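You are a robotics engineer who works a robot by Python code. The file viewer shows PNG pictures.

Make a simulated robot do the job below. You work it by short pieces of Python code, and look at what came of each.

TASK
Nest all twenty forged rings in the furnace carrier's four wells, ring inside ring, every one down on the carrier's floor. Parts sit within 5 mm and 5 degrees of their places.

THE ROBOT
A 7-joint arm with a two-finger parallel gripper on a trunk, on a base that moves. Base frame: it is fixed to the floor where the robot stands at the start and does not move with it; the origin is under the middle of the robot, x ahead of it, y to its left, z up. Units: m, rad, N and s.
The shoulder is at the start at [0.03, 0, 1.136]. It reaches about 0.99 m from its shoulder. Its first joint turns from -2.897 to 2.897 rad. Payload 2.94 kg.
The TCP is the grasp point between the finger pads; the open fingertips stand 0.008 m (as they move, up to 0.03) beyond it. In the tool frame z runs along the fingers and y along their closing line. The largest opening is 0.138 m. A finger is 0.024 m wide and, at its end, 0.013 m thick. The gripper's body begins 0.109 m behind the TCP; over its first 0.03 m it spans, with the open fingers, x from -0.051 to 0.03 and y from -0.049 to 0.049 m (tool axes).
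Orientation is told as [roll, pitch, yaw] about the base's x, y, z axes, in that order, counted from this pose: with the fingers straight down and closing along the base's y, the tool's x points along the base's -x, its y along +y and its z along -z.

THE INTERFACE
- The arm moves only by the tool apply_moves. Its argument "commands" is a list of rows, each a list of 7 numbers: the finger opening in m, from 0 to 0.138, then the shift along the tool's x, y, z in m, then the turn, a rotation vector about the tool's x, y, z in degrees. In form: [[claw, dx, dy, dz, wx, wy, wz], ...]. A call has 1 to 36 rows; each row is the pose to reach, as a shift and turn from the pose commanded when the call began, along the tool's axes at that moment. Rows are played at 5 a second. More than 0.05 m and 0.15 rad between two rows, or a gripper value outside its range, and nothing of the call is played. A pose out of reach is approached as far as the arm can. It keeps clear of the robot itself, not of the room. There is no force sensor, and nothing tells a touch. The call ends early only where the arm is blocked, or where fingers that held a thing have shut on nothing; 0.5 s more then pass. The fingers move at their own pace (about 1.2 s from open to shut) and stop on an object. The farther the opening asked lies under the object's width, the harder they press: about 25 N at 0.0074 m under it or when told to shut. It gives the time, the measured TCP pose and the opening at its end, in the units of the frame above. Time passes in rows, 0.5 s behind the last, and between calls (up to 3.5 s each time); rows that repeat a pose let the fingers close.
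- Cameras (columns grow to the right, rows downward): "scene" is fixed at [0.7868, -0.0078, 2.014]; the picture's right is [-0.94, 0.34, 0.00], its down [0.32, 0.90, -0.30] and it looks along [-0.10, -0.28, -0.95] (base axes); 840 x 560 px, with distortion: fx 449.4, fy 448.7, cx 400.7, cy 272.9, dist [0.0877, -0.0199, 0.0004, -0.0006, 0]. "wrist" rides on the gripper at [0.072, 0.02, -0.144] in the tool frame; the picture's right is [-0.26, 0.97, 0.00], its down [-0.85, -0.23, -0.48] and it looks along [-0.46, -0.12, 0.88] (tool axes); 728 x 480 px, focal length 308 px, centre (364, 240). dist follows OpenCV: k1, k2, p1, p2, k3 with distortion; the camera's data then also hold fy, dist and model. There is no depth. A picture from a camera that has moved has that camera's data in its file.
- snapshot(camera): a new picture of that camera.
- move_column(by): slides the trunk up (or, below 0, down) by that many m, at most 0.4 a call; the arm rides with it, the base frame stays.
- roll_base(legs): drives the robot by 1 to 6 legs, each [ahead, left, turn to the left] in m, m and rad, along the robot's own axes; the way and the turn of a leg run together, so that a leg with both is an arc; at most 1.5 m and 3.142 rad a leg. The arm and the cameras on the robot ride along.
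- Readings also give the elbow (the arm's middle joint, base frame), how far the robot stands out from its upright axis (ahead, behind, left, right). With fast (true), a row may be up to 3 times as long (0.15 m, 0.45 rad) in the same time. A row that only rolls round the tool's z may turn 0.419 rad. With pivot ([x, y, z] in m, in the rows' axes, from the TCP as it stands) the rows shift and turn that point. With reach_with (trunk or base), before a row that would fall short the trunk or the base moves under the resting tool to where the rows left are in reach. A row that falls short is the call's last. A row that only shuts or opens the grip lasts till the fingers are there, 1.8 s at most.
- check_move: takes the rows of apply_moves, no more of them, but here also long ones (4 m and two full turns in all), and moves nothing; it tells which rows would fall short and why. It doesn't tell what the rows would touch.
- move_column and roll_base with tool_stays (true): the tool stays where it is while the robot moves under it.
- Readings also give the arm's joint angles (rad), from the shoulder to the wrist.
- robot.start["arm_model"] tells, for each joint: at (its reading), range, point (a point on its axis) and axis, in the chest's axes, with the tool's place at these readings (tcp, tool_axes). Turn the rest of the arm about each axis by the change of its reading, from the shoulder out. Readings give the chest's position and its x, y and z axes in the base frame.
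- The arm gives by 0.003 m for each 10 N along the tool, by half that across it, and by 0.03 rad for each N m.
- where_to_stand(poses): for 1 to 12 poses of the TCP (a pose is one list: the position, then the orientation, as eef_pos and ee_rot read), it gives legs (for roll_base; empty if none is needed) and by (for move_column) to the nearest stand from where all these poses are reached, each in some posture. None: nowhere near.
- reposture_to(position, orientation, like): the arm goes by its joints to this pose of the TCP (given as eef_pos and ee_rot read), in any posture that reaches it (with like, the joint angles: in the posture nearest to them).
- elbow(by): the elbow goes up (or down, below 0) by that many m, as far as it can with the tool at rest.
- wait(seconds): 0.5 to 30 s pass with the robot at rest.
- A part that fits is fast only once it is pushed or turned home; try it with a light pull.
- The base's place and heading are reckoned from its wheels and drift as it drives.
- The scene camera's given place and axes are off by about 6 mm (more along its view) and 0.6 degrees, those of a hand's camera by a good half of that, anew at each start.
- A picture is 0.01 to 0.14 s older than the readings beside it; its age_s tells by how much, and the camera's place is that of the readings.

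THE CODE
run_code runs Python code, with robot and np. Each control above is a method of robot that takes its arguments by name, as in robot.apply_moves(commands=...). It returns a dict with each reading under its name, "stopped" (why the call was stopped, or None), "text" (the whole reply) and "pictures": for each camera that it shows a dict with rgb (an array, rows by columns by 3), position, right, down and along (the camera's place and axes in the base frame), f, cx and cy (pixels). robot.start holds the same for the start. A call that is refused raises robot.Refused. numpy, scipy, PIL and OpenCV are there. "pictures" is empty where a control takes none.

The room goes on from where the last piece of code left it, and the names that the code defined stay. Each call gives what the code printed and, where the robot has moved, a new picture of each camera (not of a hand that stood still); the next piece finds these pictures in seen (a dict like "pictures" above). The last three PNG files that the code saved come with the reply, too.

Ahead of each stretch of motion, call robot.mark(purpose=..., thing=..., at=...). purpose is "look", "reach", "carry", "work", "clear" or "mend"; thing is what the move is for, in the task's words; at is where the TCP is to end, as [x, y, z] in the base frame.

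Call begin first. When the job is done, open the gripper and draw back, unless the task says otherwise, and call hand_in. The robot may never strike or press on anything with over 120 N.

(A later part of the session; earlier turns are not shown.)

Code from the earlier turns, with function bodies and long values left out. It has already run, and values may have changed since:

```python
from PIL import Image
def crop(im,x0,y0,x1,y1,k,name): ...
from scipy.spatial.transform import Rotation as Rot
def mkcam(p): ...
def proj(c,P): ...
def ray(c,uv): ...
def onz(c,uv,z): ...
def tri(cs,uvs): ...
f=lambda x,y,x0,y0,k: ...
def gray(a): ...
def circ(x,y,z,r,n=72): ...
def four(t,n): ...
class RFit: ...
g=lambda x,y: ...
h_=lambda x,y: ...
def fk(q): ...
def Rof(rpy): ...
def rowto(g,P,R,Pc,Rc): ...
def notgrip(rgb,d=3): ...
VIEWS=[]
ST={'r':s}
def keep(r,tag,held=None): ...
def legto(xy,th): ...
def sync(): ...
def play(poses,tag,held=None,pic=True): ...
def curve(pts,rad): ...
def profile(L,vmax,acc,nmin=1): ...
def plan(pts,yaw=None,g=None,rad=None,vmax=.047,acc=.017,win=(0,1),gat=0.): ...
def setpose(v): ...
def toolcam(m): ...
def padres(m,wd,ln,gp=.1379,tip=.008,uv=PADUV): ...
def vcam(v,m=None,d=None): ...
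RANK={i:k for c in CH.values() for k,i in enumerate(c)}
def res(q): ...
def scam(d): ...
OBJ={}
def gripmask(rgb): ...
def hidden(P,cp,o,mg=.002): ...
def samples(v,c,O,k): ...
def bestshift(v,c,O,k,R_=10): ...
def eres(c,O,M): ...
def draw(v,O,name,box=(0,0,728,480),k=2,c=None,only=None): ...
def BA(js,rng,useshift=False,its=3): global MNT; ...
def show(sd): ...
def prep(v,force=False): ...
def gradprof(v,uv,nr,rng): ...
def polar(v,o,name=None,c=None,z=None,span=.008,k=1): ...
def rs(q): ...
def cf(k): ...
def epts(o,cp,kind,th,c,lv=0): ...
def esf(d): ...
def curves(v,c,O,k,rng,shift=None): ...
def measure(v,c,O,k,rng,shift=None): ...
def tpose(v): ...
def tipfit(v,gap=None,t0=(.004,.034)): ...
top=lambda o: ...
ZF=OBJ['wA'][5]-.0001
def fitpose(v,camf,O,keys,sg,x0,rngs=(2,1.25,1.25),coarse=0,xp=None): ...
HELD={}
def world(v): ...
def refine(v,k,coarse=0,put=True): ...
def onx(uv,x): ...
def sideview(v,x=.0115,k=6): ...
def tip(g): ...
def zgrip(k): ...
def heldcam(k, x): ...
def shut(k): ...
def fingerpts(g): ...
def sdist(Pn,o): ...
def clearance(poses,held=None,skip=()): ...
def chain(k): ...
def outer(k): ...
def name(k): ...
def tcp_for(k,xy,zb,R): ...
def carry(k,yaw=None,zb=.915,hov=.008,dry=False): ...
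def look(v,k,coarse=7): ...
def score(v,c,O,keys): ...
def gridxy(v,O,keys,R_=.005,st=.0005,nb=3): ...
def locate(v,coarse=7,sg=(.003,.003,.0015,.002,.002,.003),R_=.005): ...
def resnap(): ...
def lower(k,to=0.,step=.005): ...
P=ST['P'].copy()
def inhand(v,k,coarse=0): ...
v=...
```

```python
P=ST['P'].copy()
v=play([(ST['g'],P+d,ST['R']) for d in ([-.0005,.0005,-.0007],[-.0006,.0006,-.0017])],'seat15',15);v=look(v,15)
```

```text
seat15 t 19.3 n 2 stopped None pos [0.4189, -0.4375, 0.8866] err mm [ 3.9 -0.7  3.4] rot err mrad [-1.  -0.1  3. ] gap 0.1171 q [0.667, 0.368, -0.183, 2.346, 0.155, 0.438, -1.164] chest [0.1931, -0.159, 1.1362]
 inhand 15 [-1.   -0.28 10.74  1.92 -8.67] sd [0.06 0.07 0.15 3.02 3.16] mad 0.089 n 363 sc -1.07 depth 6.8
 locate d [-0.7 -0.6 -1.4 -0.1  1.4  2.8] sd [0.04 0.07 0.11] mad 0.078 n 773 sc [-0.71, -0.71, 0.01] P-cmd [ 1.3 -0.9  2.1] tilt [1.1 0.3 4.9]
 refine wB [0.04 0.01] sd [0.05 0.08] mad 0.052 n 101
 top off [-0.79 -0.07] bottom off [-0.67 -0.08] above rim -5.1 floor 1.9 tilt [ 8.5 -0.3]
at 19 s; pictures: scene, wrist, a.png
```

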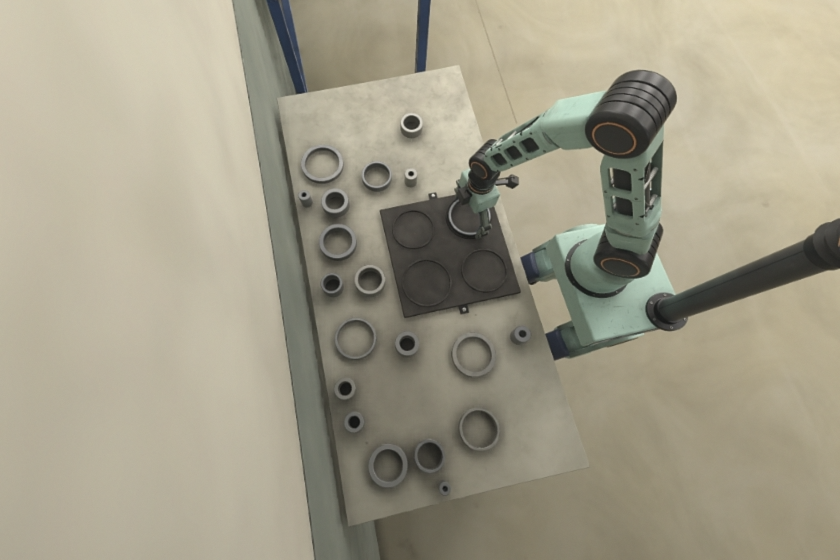

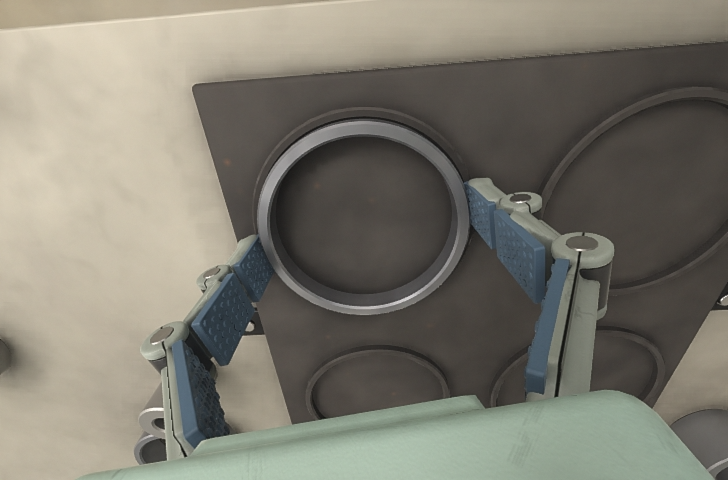

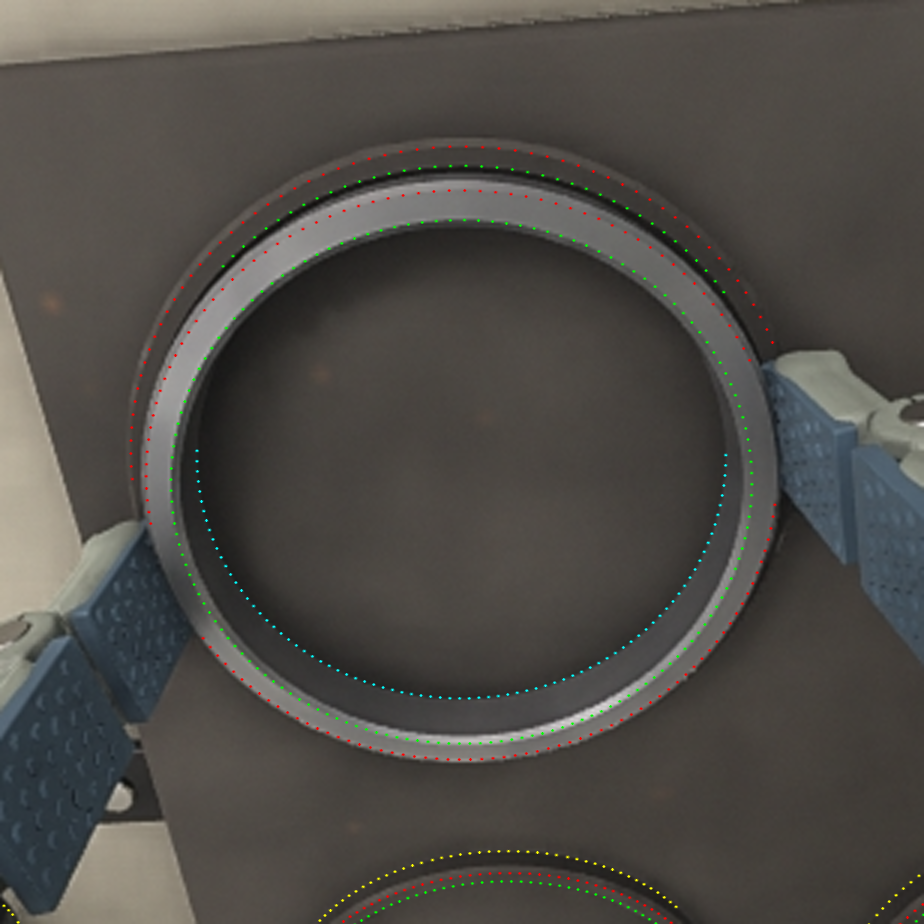

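```python
ZF=.8588
def gopen(k): return min(.138,2*OBJ[k][2]+.012)
def shoulder():
    r=ST['r'];return np.array(r['chest position'])+.03*np.array(r['chest axes'][0])
def yawclear(k,yaw,g=None,P=None,skip=()):
    o=OBJ[k];P=np.array([o[0],o[1],zgrip(k)]) if P is None else P;Pn=P+fingerpts(g or gopen(k))@Rof([0,0,yaw]).T
    return min(sdist(Pn,b) for j,b in OBJ.items() if j!=k and j not in skip)
def pickyaw(k):
    d=OBJ[k][:2]-shoulder()[:2];az=np.arctan2(d[1],d[0]);ys=np.arange(az-1.5,az+1.5,.02);ys=np.r_[ST['yaw'],ys]
    sc=[min(yawclear(k,y),.012)*200-abs(y-ST['yaw'])*.5-2*max(0,abs(y-az)-1.3) for y in ys];y=ys[int(np.argmax(sc))]
    print('ring',k,'dist %.3f az %.2f yaw %.2f clear %.4f'%(np.linalg.norm(d),az,y,yawclear(k,y)));return float(y)
def release(k):
    v=VIEWS[-1];o=OBJ[k];o[:2]=(v['T'][:2]+v['B'][:2])/2;o[5]=ZF
    robot.mark(purpose='clear',thing=name(k),at=[float(a) for a in ST['P']])
    v=play([(2*o[2]+.009,ST['P'],ST['R'])],'open%d'%k);locate(v);seat(v,k);return v
def seat(v,k):
    O=world(v);c=vcam(v);T=top(O[k])
    def cf_(x):
        Rr=Rot.from_rotvec([x[3],x[4],0]).as_matrix();return dict(c,p=T+Rr.T@(c['p']-T-x[:3]),R=Rr.T@c['R'])
    x,sd,m,n=fitpose(v,cf_,O,[k],[.003,.003,.004,.06,.06],np.zeros(5),(2.5,2,1.5,1.25,1))
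    OBJ[k][:2]+=x[:2];xy=refine(v,outer(k),put=RANK[k]>0)
    print(' SEAT',k,'dz %.2f (sd %.2f) tilt mrad'%(x[2]*1000,sd[2]*1000),np.round(x[3:]*1000,1),'off outer',np.round((OBJ[k][:2]-xy)*1000,2),'off well',np.round((OBJ[k][:2]-OBJ['w'+chain(k)][:2])*1000,2),'mad %.3f n %d'%(m,n))
def reach(k,yaw=None,zt=.925,dry=False):
    ST['P']=tpose(VIEWS[-1])[0];o=OBJ[k];yaw=pickyaw(k) if yaw is None else yaw;g=gopen(k)
    E=np.array([o[0],o[1],zgrip(k)+.018]);zc=max(zt+max(tip(g),tip(ST['g'])),E[2]+.015,ST['P'][2]+.03)
    ps=plan([[*ST['P'][:2],zc],[*E[:2],zc],E],yaw=yaw,g=g,rad=[(.025,.05),(.07,.03)],acc=.013,win=(.15,.9),gat=.2)
    cl=clearance(ps[0:]);cl2=clearance(ps,skip=[j for j in OBJ if np.linalg.norm(OBJ[j][:2]-ST['P'][:2])<.01]);print('clear',cl,cl2,len(ps))
    r=robot.check_move(commands=[rowto(*p,ST['P'],ST['R']) for p in ps]);print(r['text'])
    if dry: return
    assert cl2[0]>.005 and 'every row' in r['text']
    robot.mark(purpose='reach',thing=name(k),at=[float(o[0]),float(o[1]),float(zgrip(k))])
    v=play(ps,'pre%d'%k);locate(v);refine(v,k);return v
def grab(k):
    ST['P']=tpose(VIEWS[-1])[0];o=OBJ[k];off=ST['R']@np.array([0,.0003,0])
    v=play(plan([[o[0]+off[0],o[1]+off[1],zgrip(k)-.0004]],acc=.008),'at%d'%k);locate(v);v=shut(k);locate(v);return v
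release(15);v=reach(7);draw(v,world(v),'a.png')
```

```text
open15 t 19.8 n 1 stopped None pos [0.4168, -0.4375, 0.8845] err mm [ 1.8 -0.7  1.3] rot err mrad [-1.  -0.1  3. ] gap 0.1255 q [0.67, 0.374, -0.18, 2.346, 0.159, 0.431, -1.168] chest [0.193, -0.159, 1.1362]
 locate d [-0.8 -1.4 -0.5 -1.1 -1.3 -0.8] sd [0.04 0.04 0.08] mad 0.123 n 1093 sc [-0.74, -0.74, -0.14] P-cmd [ 1.1 -1.2 -0.5] tilt [ 0.8 -1.1  3. ]
 refine wB [-0.    0.29] sd [0.05 0.08] mad 0.046 n 107
 SEAT 15 dz -0.02 (sd 0.14) tilt mrad [-3.  -0.4] off outer [-0.66 -0.37] off well [-0.66 -0.09] mad 0.084 n 386
ring 7 dist 0.653 az -0.53 yaw 0.11 clear 0.0122
clear (0.0045, 15, 0) (0.014, 6, 12) 13
every row is in reach
pre7 t 22.9 n 13 stopped None pos [0.7862, -0.4905, 0.9044] err mm [0.2 2.5 1.6] rot err mrad [ 0.8  2.1 -1.5] gap 0.1134 q [0.342, 1.012, -0.134, 1.018, 0.126, 1.121, -0.698] chest [0.193, -0.1591, 1.1364]
 locate d [ 0.7 -0.8 -1.  -0.8 -0.9 -1. ] sd [0.04 0.04 0.04] mad 0.114 n 1538 sc [-0.76, -0.76] P-cmd [-1.3  1.7  1.9] tilt [ 0.5  0.3 -2.3]
 refine 7 [0.02 0.02] sd [0.05 0.05] mad 0.110 n 366
at 23 s; pictures: scene, wrist, a.png
```

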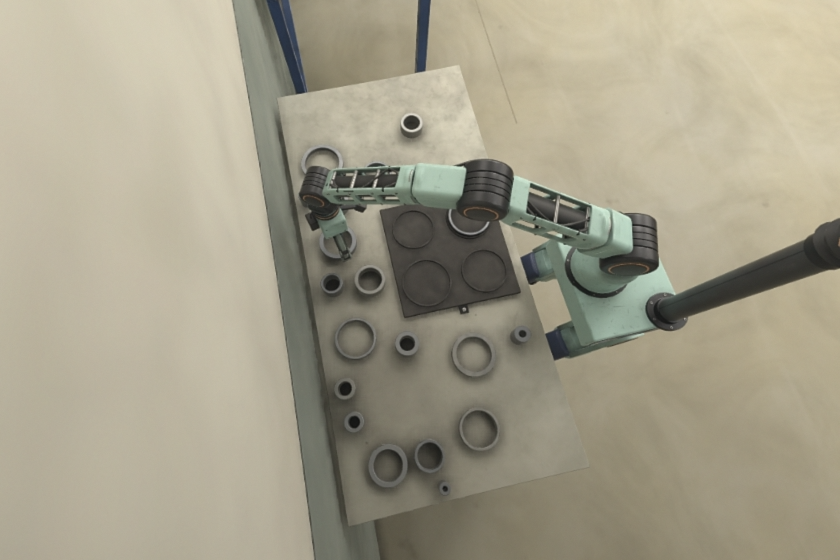

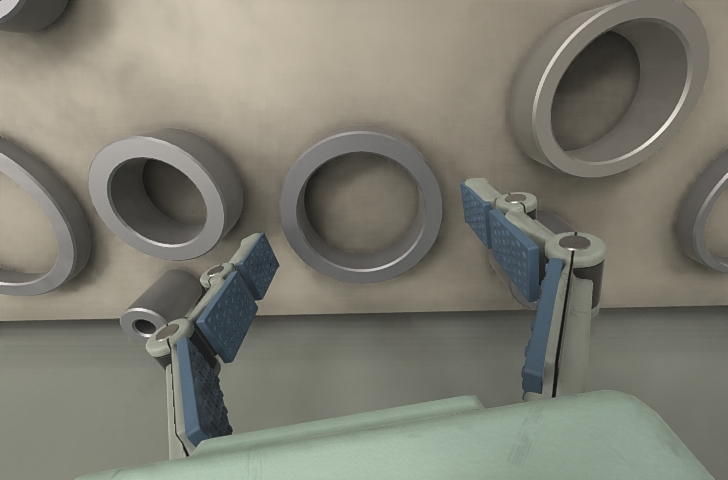

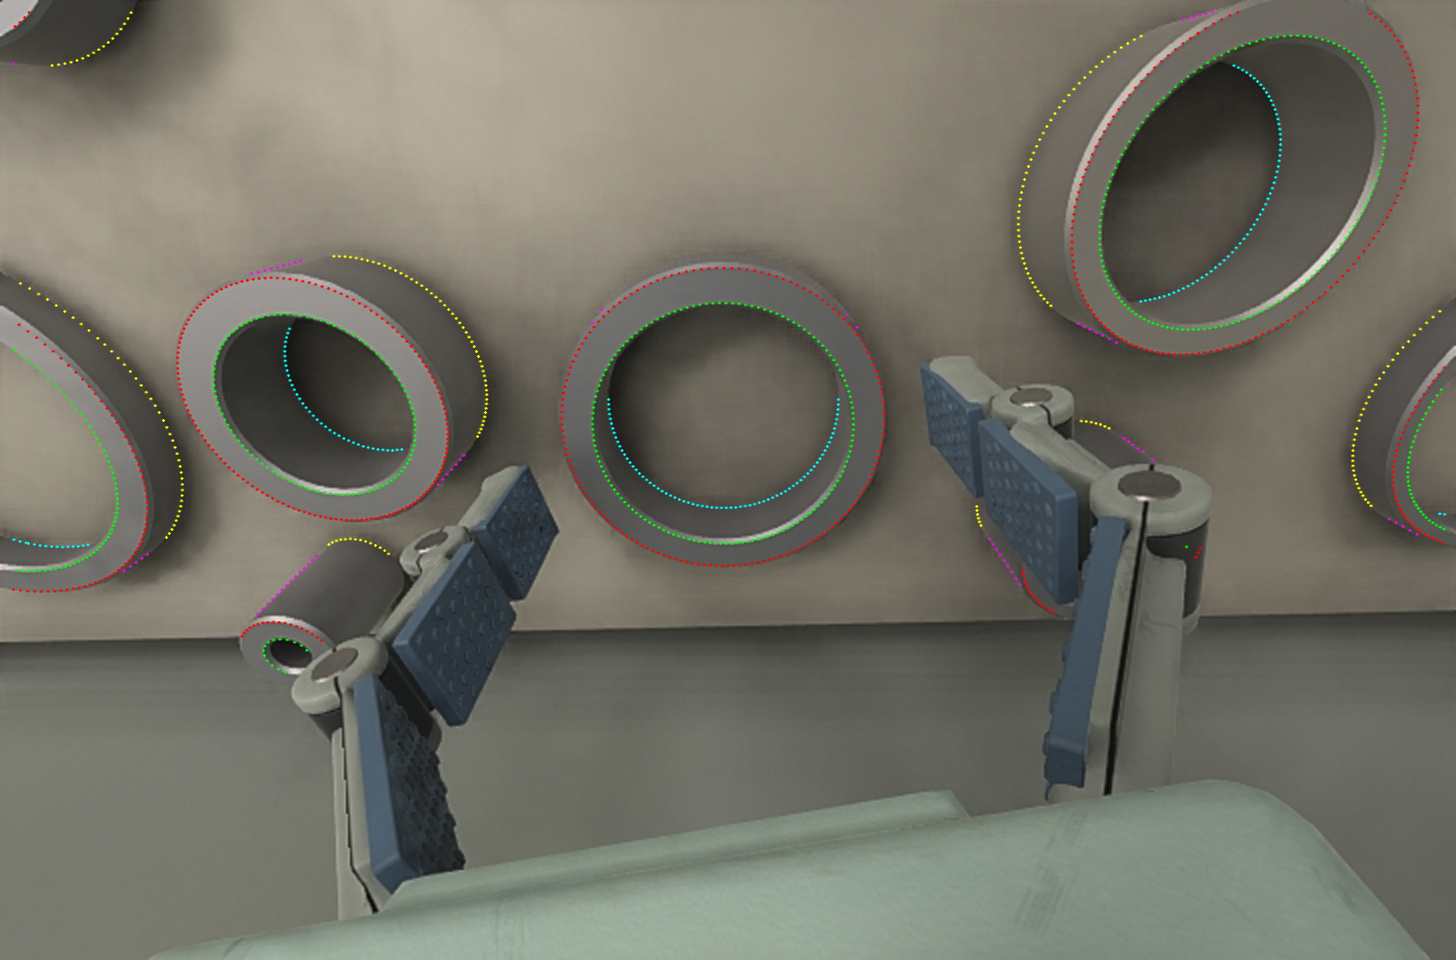

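```python
v=grab(7);assert abs(v['gap']-.102)<.002
v=carry(7,zb=.905,hov=.009)
```

```text
at7 t 24.0 n 3 stopped None pos [0.7893, -0.4923, 0.8824] err mm [ 3.3  0.4 -2. ] rot err mrad [ 0.9  1.1 -1.5] gap 0.1134 q [0.347, 1.052, -0.131, 1.002, 0.127, 1.096, -0.7] chest [0.1931, -0.1591, 1.1364]
 locate d [-0.7 -1.1 -0.6 -1.1  0.2  0.8] sd [0.03 0.04 0.03] mad 0.092 n 1404 sc [-0.83, -0.83, -0.02] P-cmd [ 0.9 -1.5 -1.4] tilt [ 0.3  0.4 -2.3]
 before [ 0.76  1.32 13.24]
shut7 t 24.5 n 1 stopped None pos [0.7882, -0.4927, 0.8837] err mm [ 2.2  0.  -0.7] rot err mrad [ 1.9  1.2 -1.5] gap 0.102 q [0.347, 1.052, -0.129, 1.0, 0.127, 1.098, -0.7] chest [0.193, -0.159, 1.1364]
 inhand 7 [ 0.99 -0.33 13.33  3.39  0.93] sd [0.07 0.07 0.2  3.65 4.2 ] mad 0.055 n 367 sc -0.84 depth 8.7
 locate d [-0.5 -1.6 -0.3 -1.1 -2.8  0.5] sd [0.03 0.05 0.03] mad 0.089 n 1050 sc [-0.85, -0.85, -0.03] P-cmd [ 1.  -0.8 -1. ] tilt [ 2.4  0.2 -1.7]
clear (0.009, 15, 12) 13
over7 t 27.5 n 13 stopped None pos [0.4197, -0.4393, 0.9174] err mm [ 1.3 -1.8 -1.7] rot err mrad [ 0.9  1.1 -1.5] gap 0.102 q [0.66, 0.283, -0.192, 2.328, 0.103, 0.538, -1.161] chest [0.1942, -0.1588, 1.1365]
 inhand 7 [ 0.99 -0.33 13.44  3.75  1.51] sd [0.06 0.06 0.18 3.32 3.5 ] mad 0.067 n 368 sc -1.1 depth 8.6
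 locate d [ 0.3 -1.2 -0.8  0.4 -1.4  0.8] sd [0.05 0.07 0.09] mad 0.092 n 1212 sc [-0.71, -0.71, -0.42] P-cmd [-0.7 -2.8 -1.5] tilt [ 0.   0.7 -2.2]
 refine 15 [ 0.01 -0.22] sd [0.08 0.11] mad 0.149 n 99
 top off [-0.76 -2.6 ] bottom off [-0.8  -2.69] above rim 7.4 floor 22.4 tilt [-1.8 -3.9]
at 28 s; pictures: scene, wrist, a.png
```

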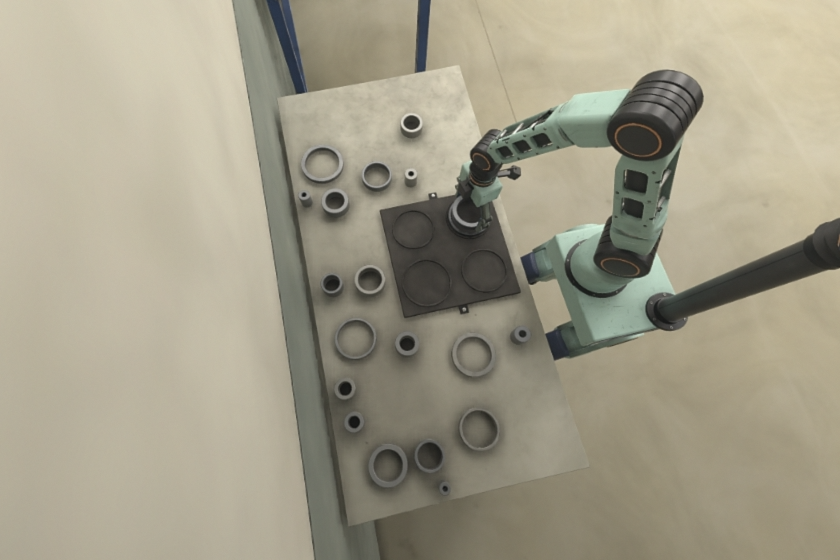

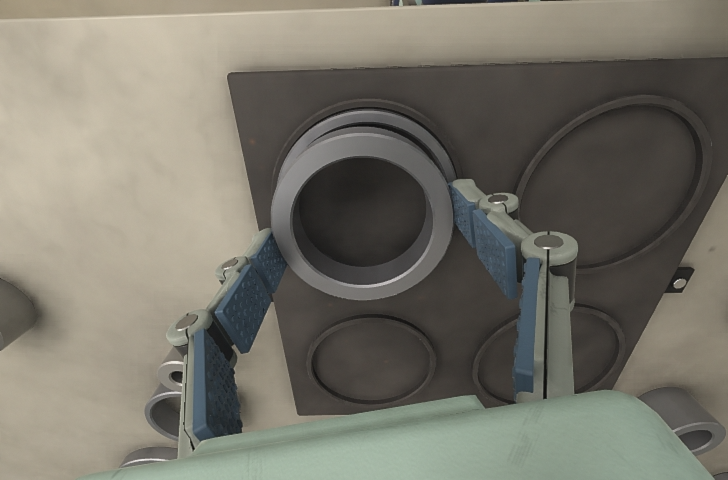

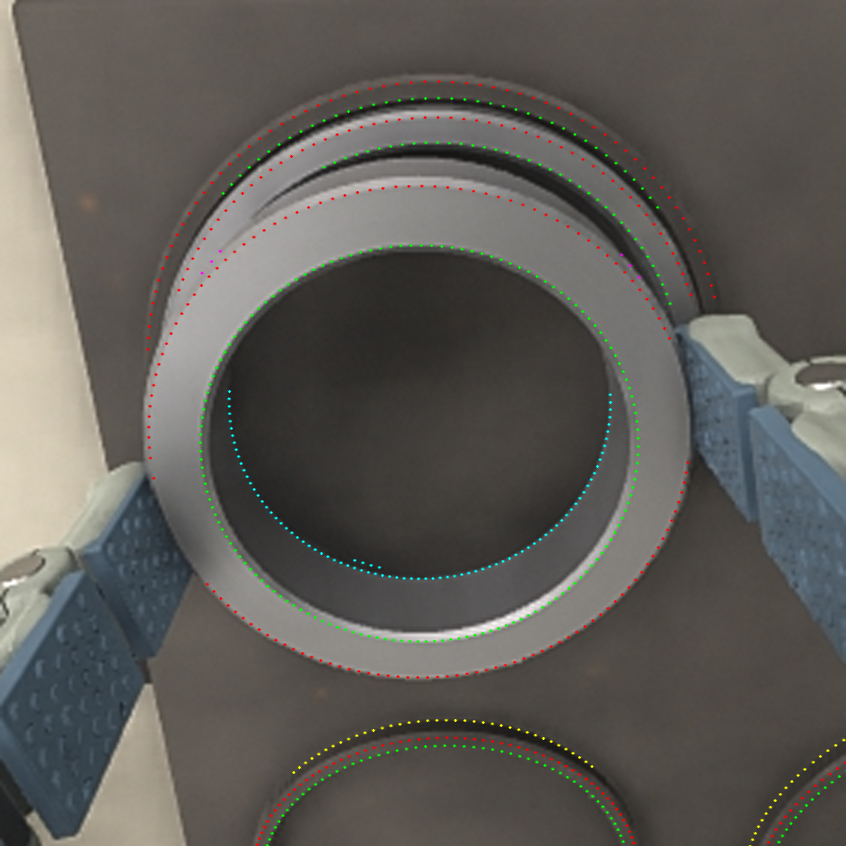

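```python
ST['P']=ST['P']+[.00045,-.0006,-.0011]
def hover(k,hov=.003,n=3,xy=None):
    t=OBJ[outer(k)];R=tpose(VIEWS[-1])[1];xy=(t[:2]+VIEWS[-1]['xy'])/2 if xy is None else xy
    E=tcp_for(k,xy,t[4]+t[5]+hov,R);z0=ST['P'][2]
    v=play([(ST['g'],np.r_[E[:2],z0+(E[2]-z0)*u],ST['R']) for u in 1-(1-np.arange(1,n+1)/n)**1.5],'hov%d'%k,k);return look(v,k)
v=hover(7)
```

```text
hov7 t 28.4 n 3 stopped None pos [0.4211, -0.4381, 0.9135] err mm [ 2.7 -0.5  0.3] rot err mrad [ 0.9  1.1 -1.5] gap 0.102 q [0.656, 0.29, -0.188, 2.335, 0.106, 0.525, -1.159] chest [0.1942, -0.1588, 1.1365]
 inhand 7 [ 0.98 -0.34 13.48  3.95  0.89] sd [0.07 0.06 0.19 3.35 3.53] mad 0.067 n 366 sc -1.09 depth 8.6
 locate d [-0.7 -1.2 -0.9 -1.4 -0.3  2.1] sd [0.05 0.07 0.09] mad 0.084 n 1179 sc [-0.73, -0.73, -0.21] P-cmd [-1.  -0.7  0.7] tilt [-0.2  0.3 -2.4]
 refine 15 [-0.03 -0.22] sd [0.08 0.11] mad 0.121 n 90
 top off [-0.95 -0.62] bottom off [-0.97 -0.72] above rim 3.7 floor 18.7 tilt [-0.7 -4.2]
at 28 s; pictures: scene, wrist, a.png
```

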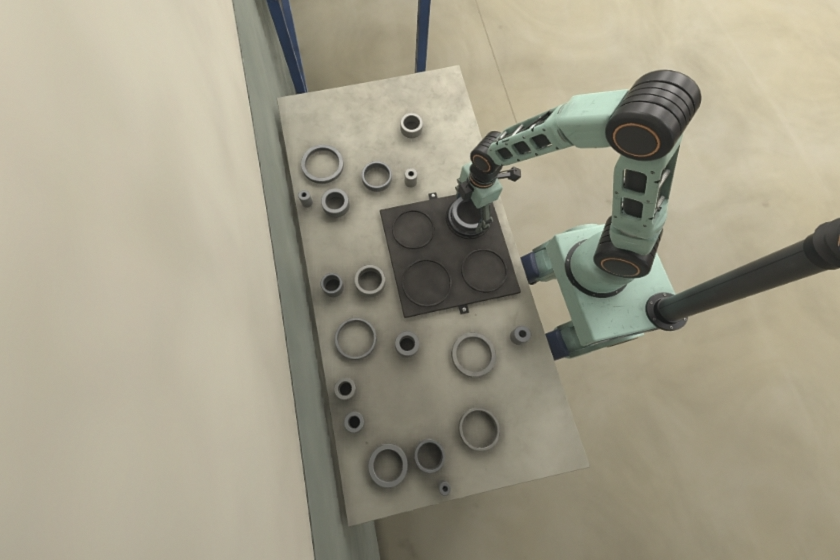

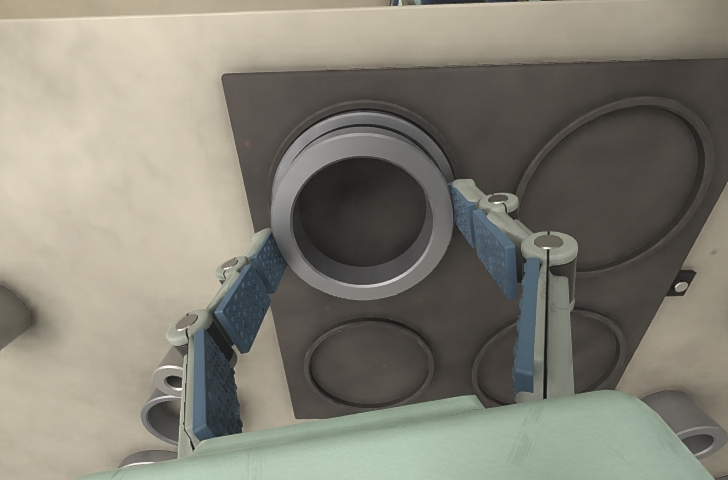

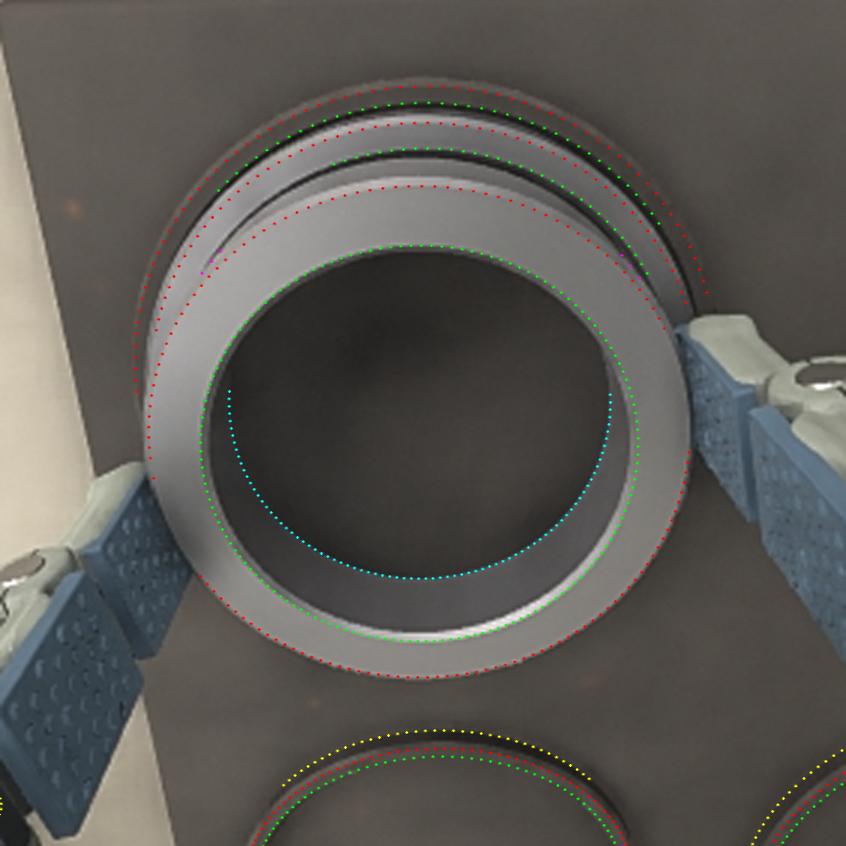

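```python
def adopt(gain=.8): ST['P']=ST['P']+gain*(tpose(VIEWS[-1])[0]-ST['P'])
adopt(.85);v=hover(7,.001,2)
```

```text
hov7 t 29.2 n 2 stopped None pos [0.4208, -0.4375, 0.9116] err mm [2.4 0.1 0.3] rot err mrad [ 0.9  1.1 -1.5] gap 0.102 q [0.654, 0.297, -0.187, 2.335, 0.108, 0.518, -1.157] chest [0.1941, -0.1588, 1.1365]
 inhand 7 [ 0.99 -0.33 13.46  3.91  1.14] sd [0.07 0.07 0.19 3.35 3.54] mad 0.068 n 365 sc -1.09 depth 8.6
 locate d [-0.8 -1.6  0.1 -2.  -1.3 -0.1] sd [0.05 0.06 0.08] mad 0.091 n 1190 sc [-0.73, -0.73, -0.3] P-cmd [0.9 0.2 0.1] tilt [ 0.   0.8 -1.8]
 refine 15 [ 0.06 -0.17] sd [0.07 0.09] mad 0.212 n 113
 top off [0.79 0.27] bottom off [0.76 0.18] above rim 1.2 floor 16.2 tilt [-1.5 -4. ]
at 29 s; pictures: scene, wrist, a.png
```

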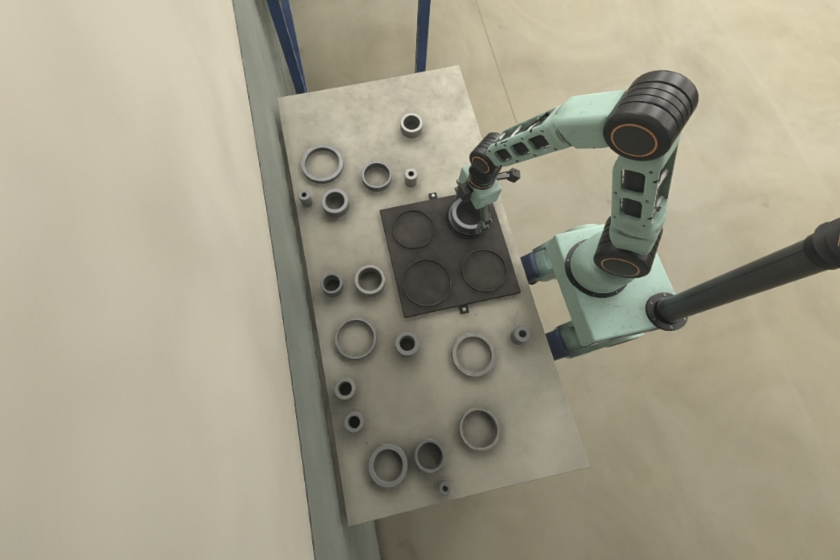

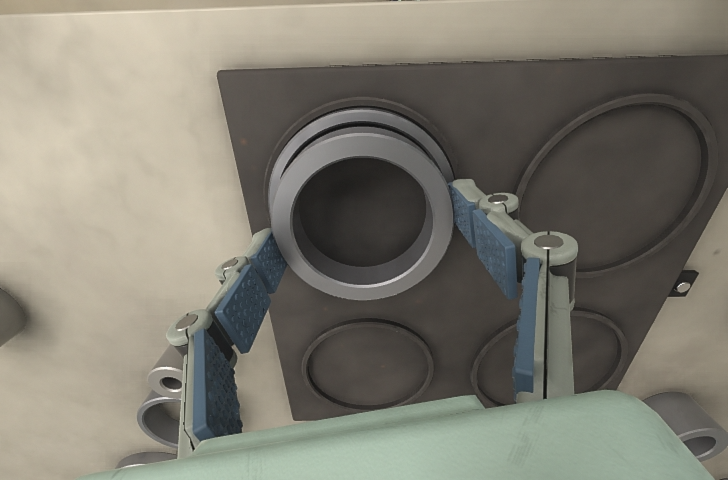

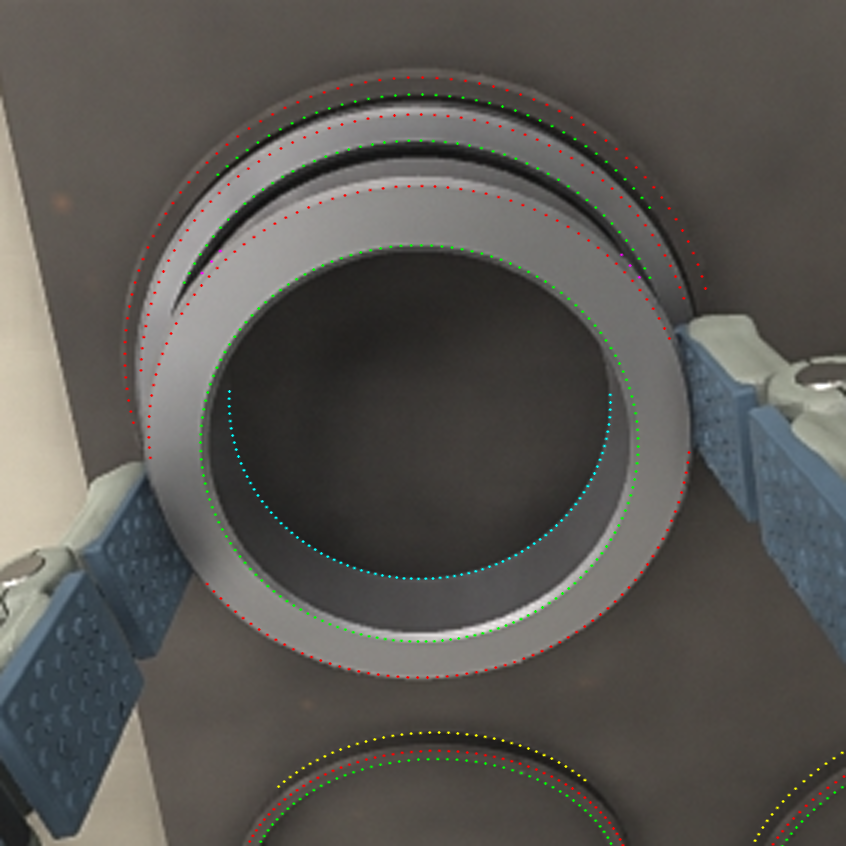

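```python
def lower(k,xy=None):
    v=VIEWS[-1];t=OBJ[outer(k)];R=tpose(v)[1];xy=(t[:2]+v['xy'])/2 if xy is None else xy
    dep=tip(2*OBJ[k][2]-.001)-HELD[k][2];to=max(0,dep-(.009 if RANK[k]==0 else .008)+.0004)
    E=tcp_for(k,xy,ZF+to,R);z0=ST['P'][2];H=z0-E[2];above=H+to-(t[4]+t[5]-ZF)
    n=max(2,int(np.ceil((above+.004)/.0032)));zs=list((above+.004)*np.arange(1,n+1)/n)
    zs+=list(zs[-1]+(H-zs[-1])*profile(H-zs[-1],.010,.005))
    v=play([(ST['g'],np.r_[E[:2],z0-z],ST['R']) for z in zs],'down%d'%k,k);return look(v,k)
adopt(.4);v=lower(7)
```

```text
down7 t 30.4 n 5 stopped None pos [0.4212, -0.4371, 0.8996] err mm [2.8 0.5 3.4] rot err mrad [ 0.9  1.1 -1.5] gap 0.102 q [0.665, 0.332, -0.176, 2.34, 0.122, 0.476, -1.169] chest [0.1938, -0.1583, 1.1367]
 inhand 7 [ 1.   -0.33 13.46  4.09  0.38] sd [0.07 0.07 0.19 3.36 3.59] mad 0.074 n 368 sc -1.07 depth 8.6
 locate d [-1.  -0.3 -0.4 -0.3 -1.2 -0.9] sd [0.04 0.06 0.08] mad 0.091 n 1084 sc [-0.75, -0.75, -0.06] P-cmd [0.3 0.6 2.6] tilt [-0.9  0.6 -1.6]
 refine 15 [ 0.06 -0.15] sd [0.06 0.09] mad 0.240 n 115
 top off [0.24 0.69] bottom off [0.23 0.57] above rim -11.4 floor 3.6 tilt [-0.5 -5. ]
at 30 s; pictures: scene, wrist, a.png
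```

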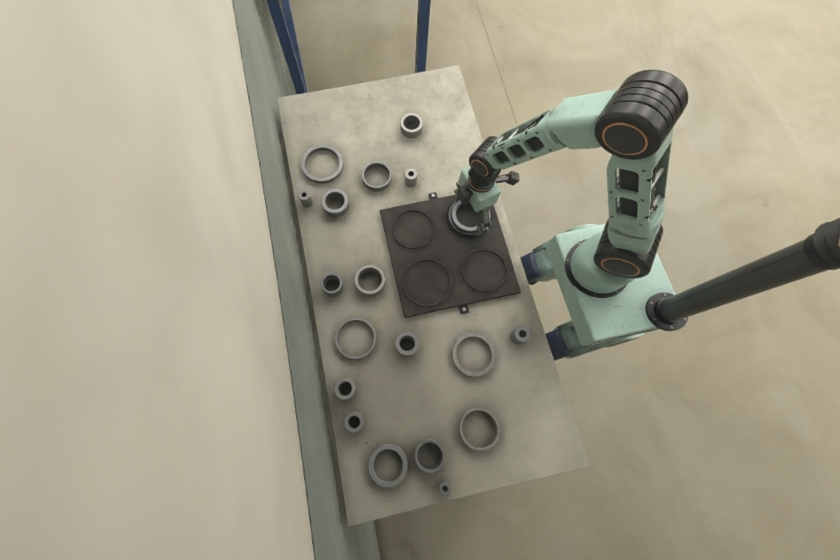

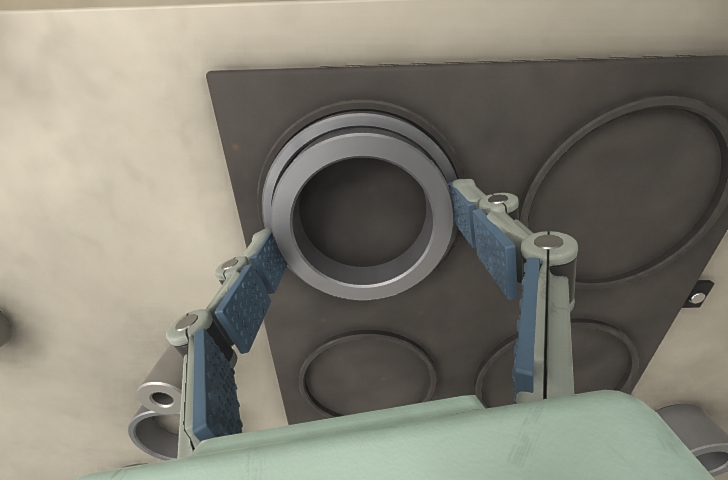

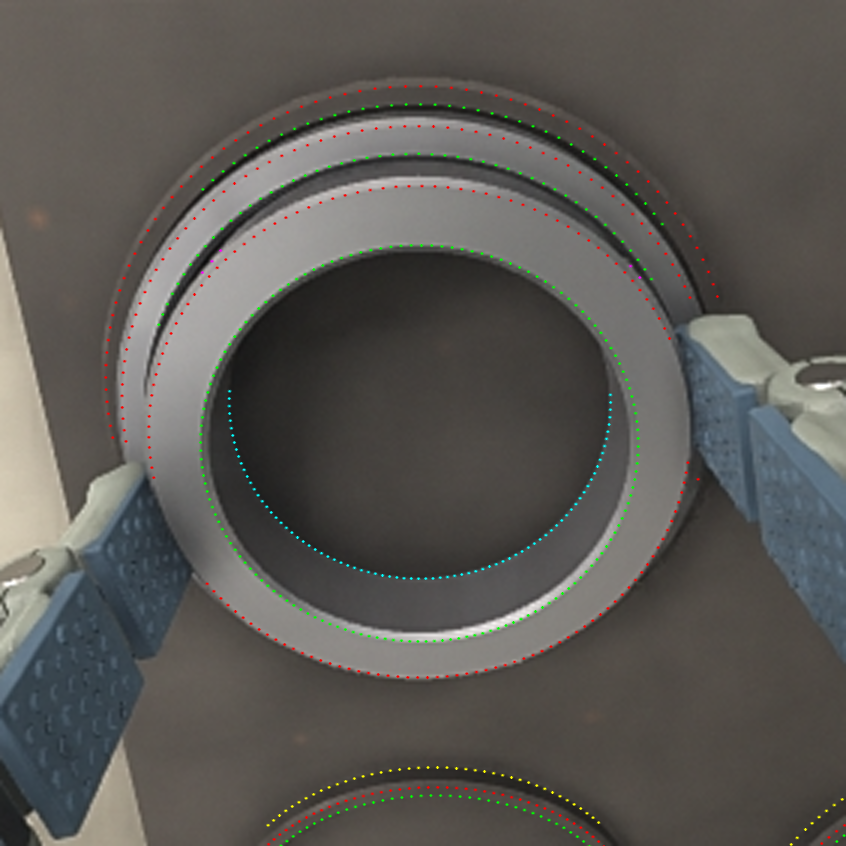

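```python
v=look(resnap(),7)
Image.fromarray(sideview(v)).save('b.png');crop(v['rgb'],430,160,510,240,12,'c.png')
```

```text
inhand 7 [ 1.   -0.33 13.46  4.13  0.36] sd [0.07 0.07 0.19 3.37 3.6 ] mad 0.073 n 367 sc -1.06 depth 8.6
 locate d [-1.  -0.3 -0.4 -0.3 -1.2 -0.9] sd [0.04 0.06 0.08] mad 0.095 n 1085 sc [-0.73, -0.73, -0.02] P-cmd [0.3 0.6 2.6] tilt [-0.9  0.6 -1.6]
 refine 15 [ 0.06 -0.15] sd [0.06 0.09] mad 0.244 n 115
 top off [0.24 0.69] bottom off [0.23 0.57] above rim -11.4 floor 3.6 tilt [-0.5 -5. ]
at 30 s; pictures: a.png, b.png, c.png
```

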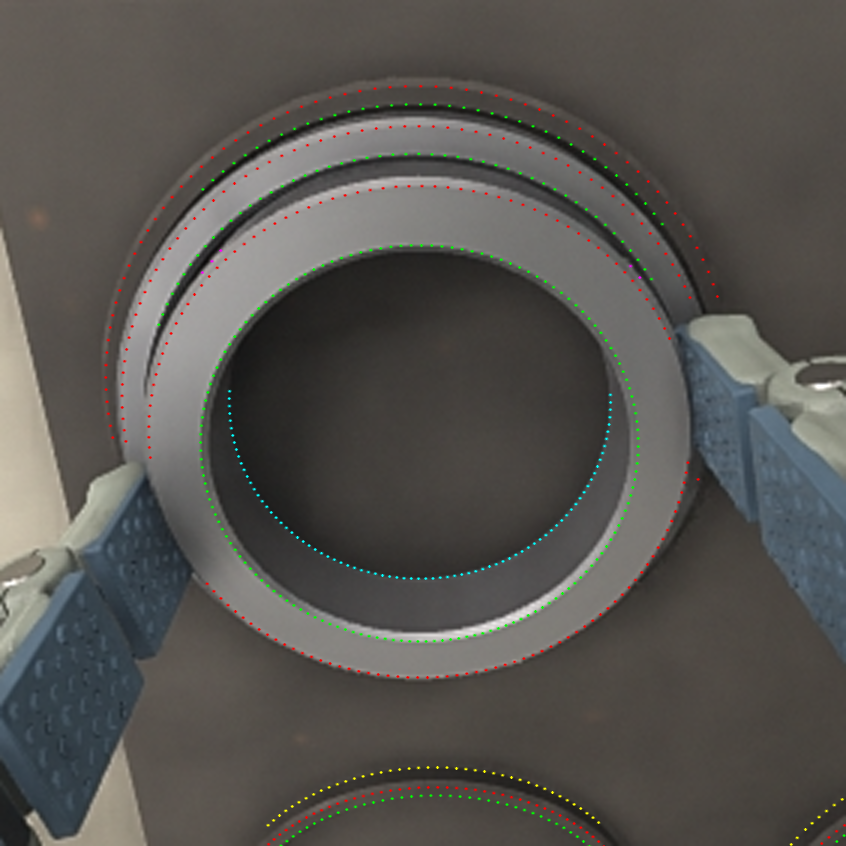

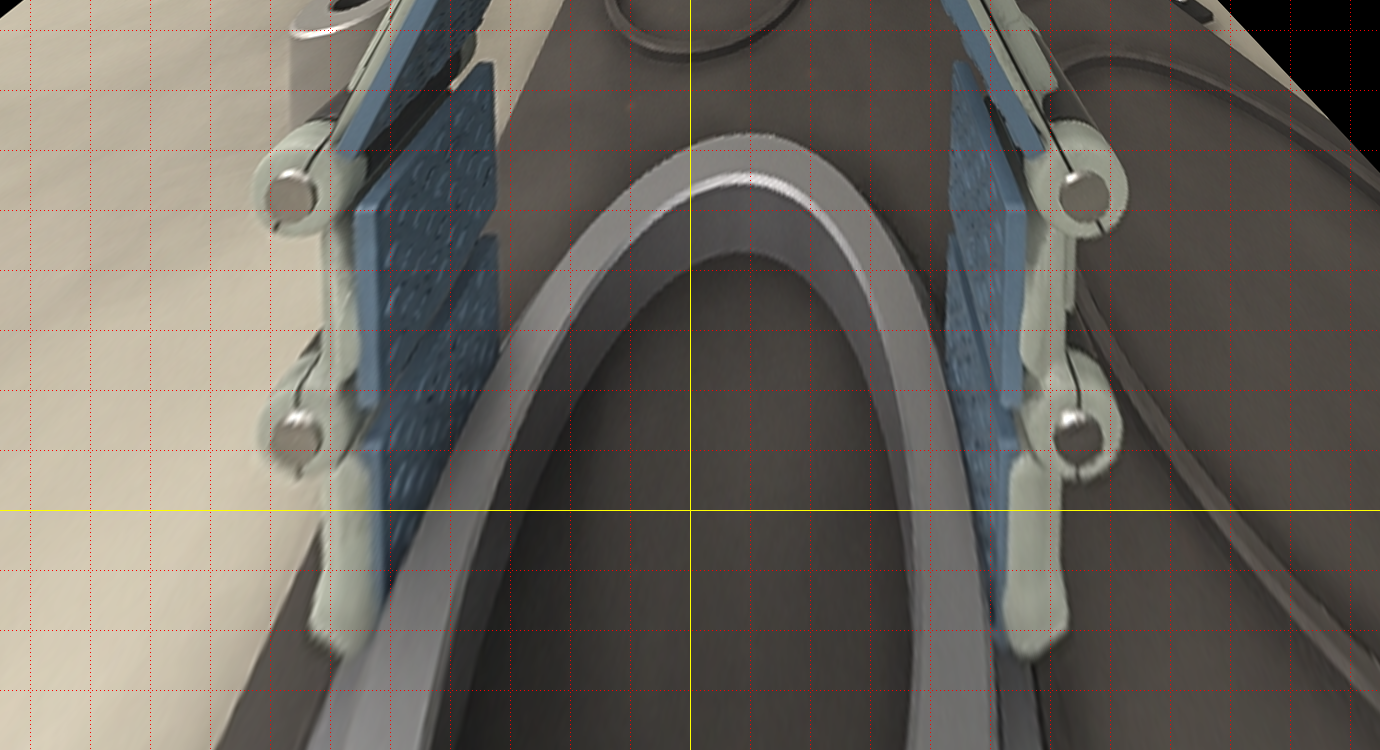

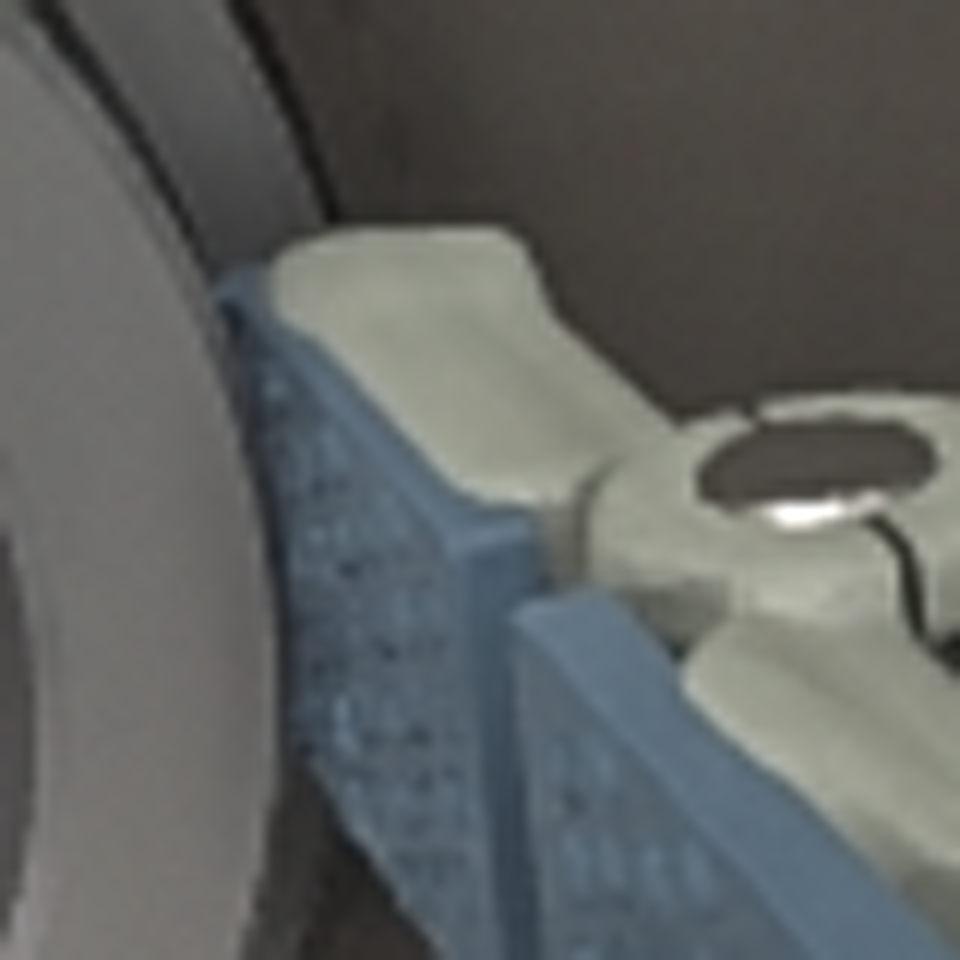

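```python
DEP=.0053;SH=.0027
k=7;o=OBJ[k];o[:2]=(v['T'][:2]+v['B'][:2])/2;o[5]=ZF
robot.mark(purpose='clear',thing=name(k),at=[float(a) for a in ST['P']])
P=ST['P']+[0,0,.002]
v=play([(.1005,P,ST['R']),(.111,P,ST['R'])],'open7');locate(v);seat(v,7)
draw(v,world(v),'a.png',(224,75,504,355),4)
```

```text
open7 t 31.1 n 2 stopped None pos [0.4203, -0.4372, 0.8976] err mm [ 1.9  0.4 -0.6] rot err mrad [ 0.9  1.1 -1.5] gap 0.1108 q [0.665, 0.333, -0.175, 2.34, 0.124, 0.476, -1.171] chest [0.194, -0.1586, 1.1365]
 locate d [ 0.2 -0.6 -0.4  0.  -2.8 -0. ] sd [0.03 0.04 0.07] mad 0.116 n 1452 sc [-0.72, -0.72, 0.01] P-cmd [ 0.2  0.6 -0.7] tilt [ 0.6  0.  -1.6]
 refine 15 [0.01 0.03] sd [0.06 0.08] mad 0.221 n 137
 SEAT 7 dz 0.00 (sd 0.19) tilt mrad [-2.   0.2] off outer [0.39 0.42] off well [-0.26  0.36] mad 0.068 n 386
at 31 s; pictures: scene, wrist, a.png
```

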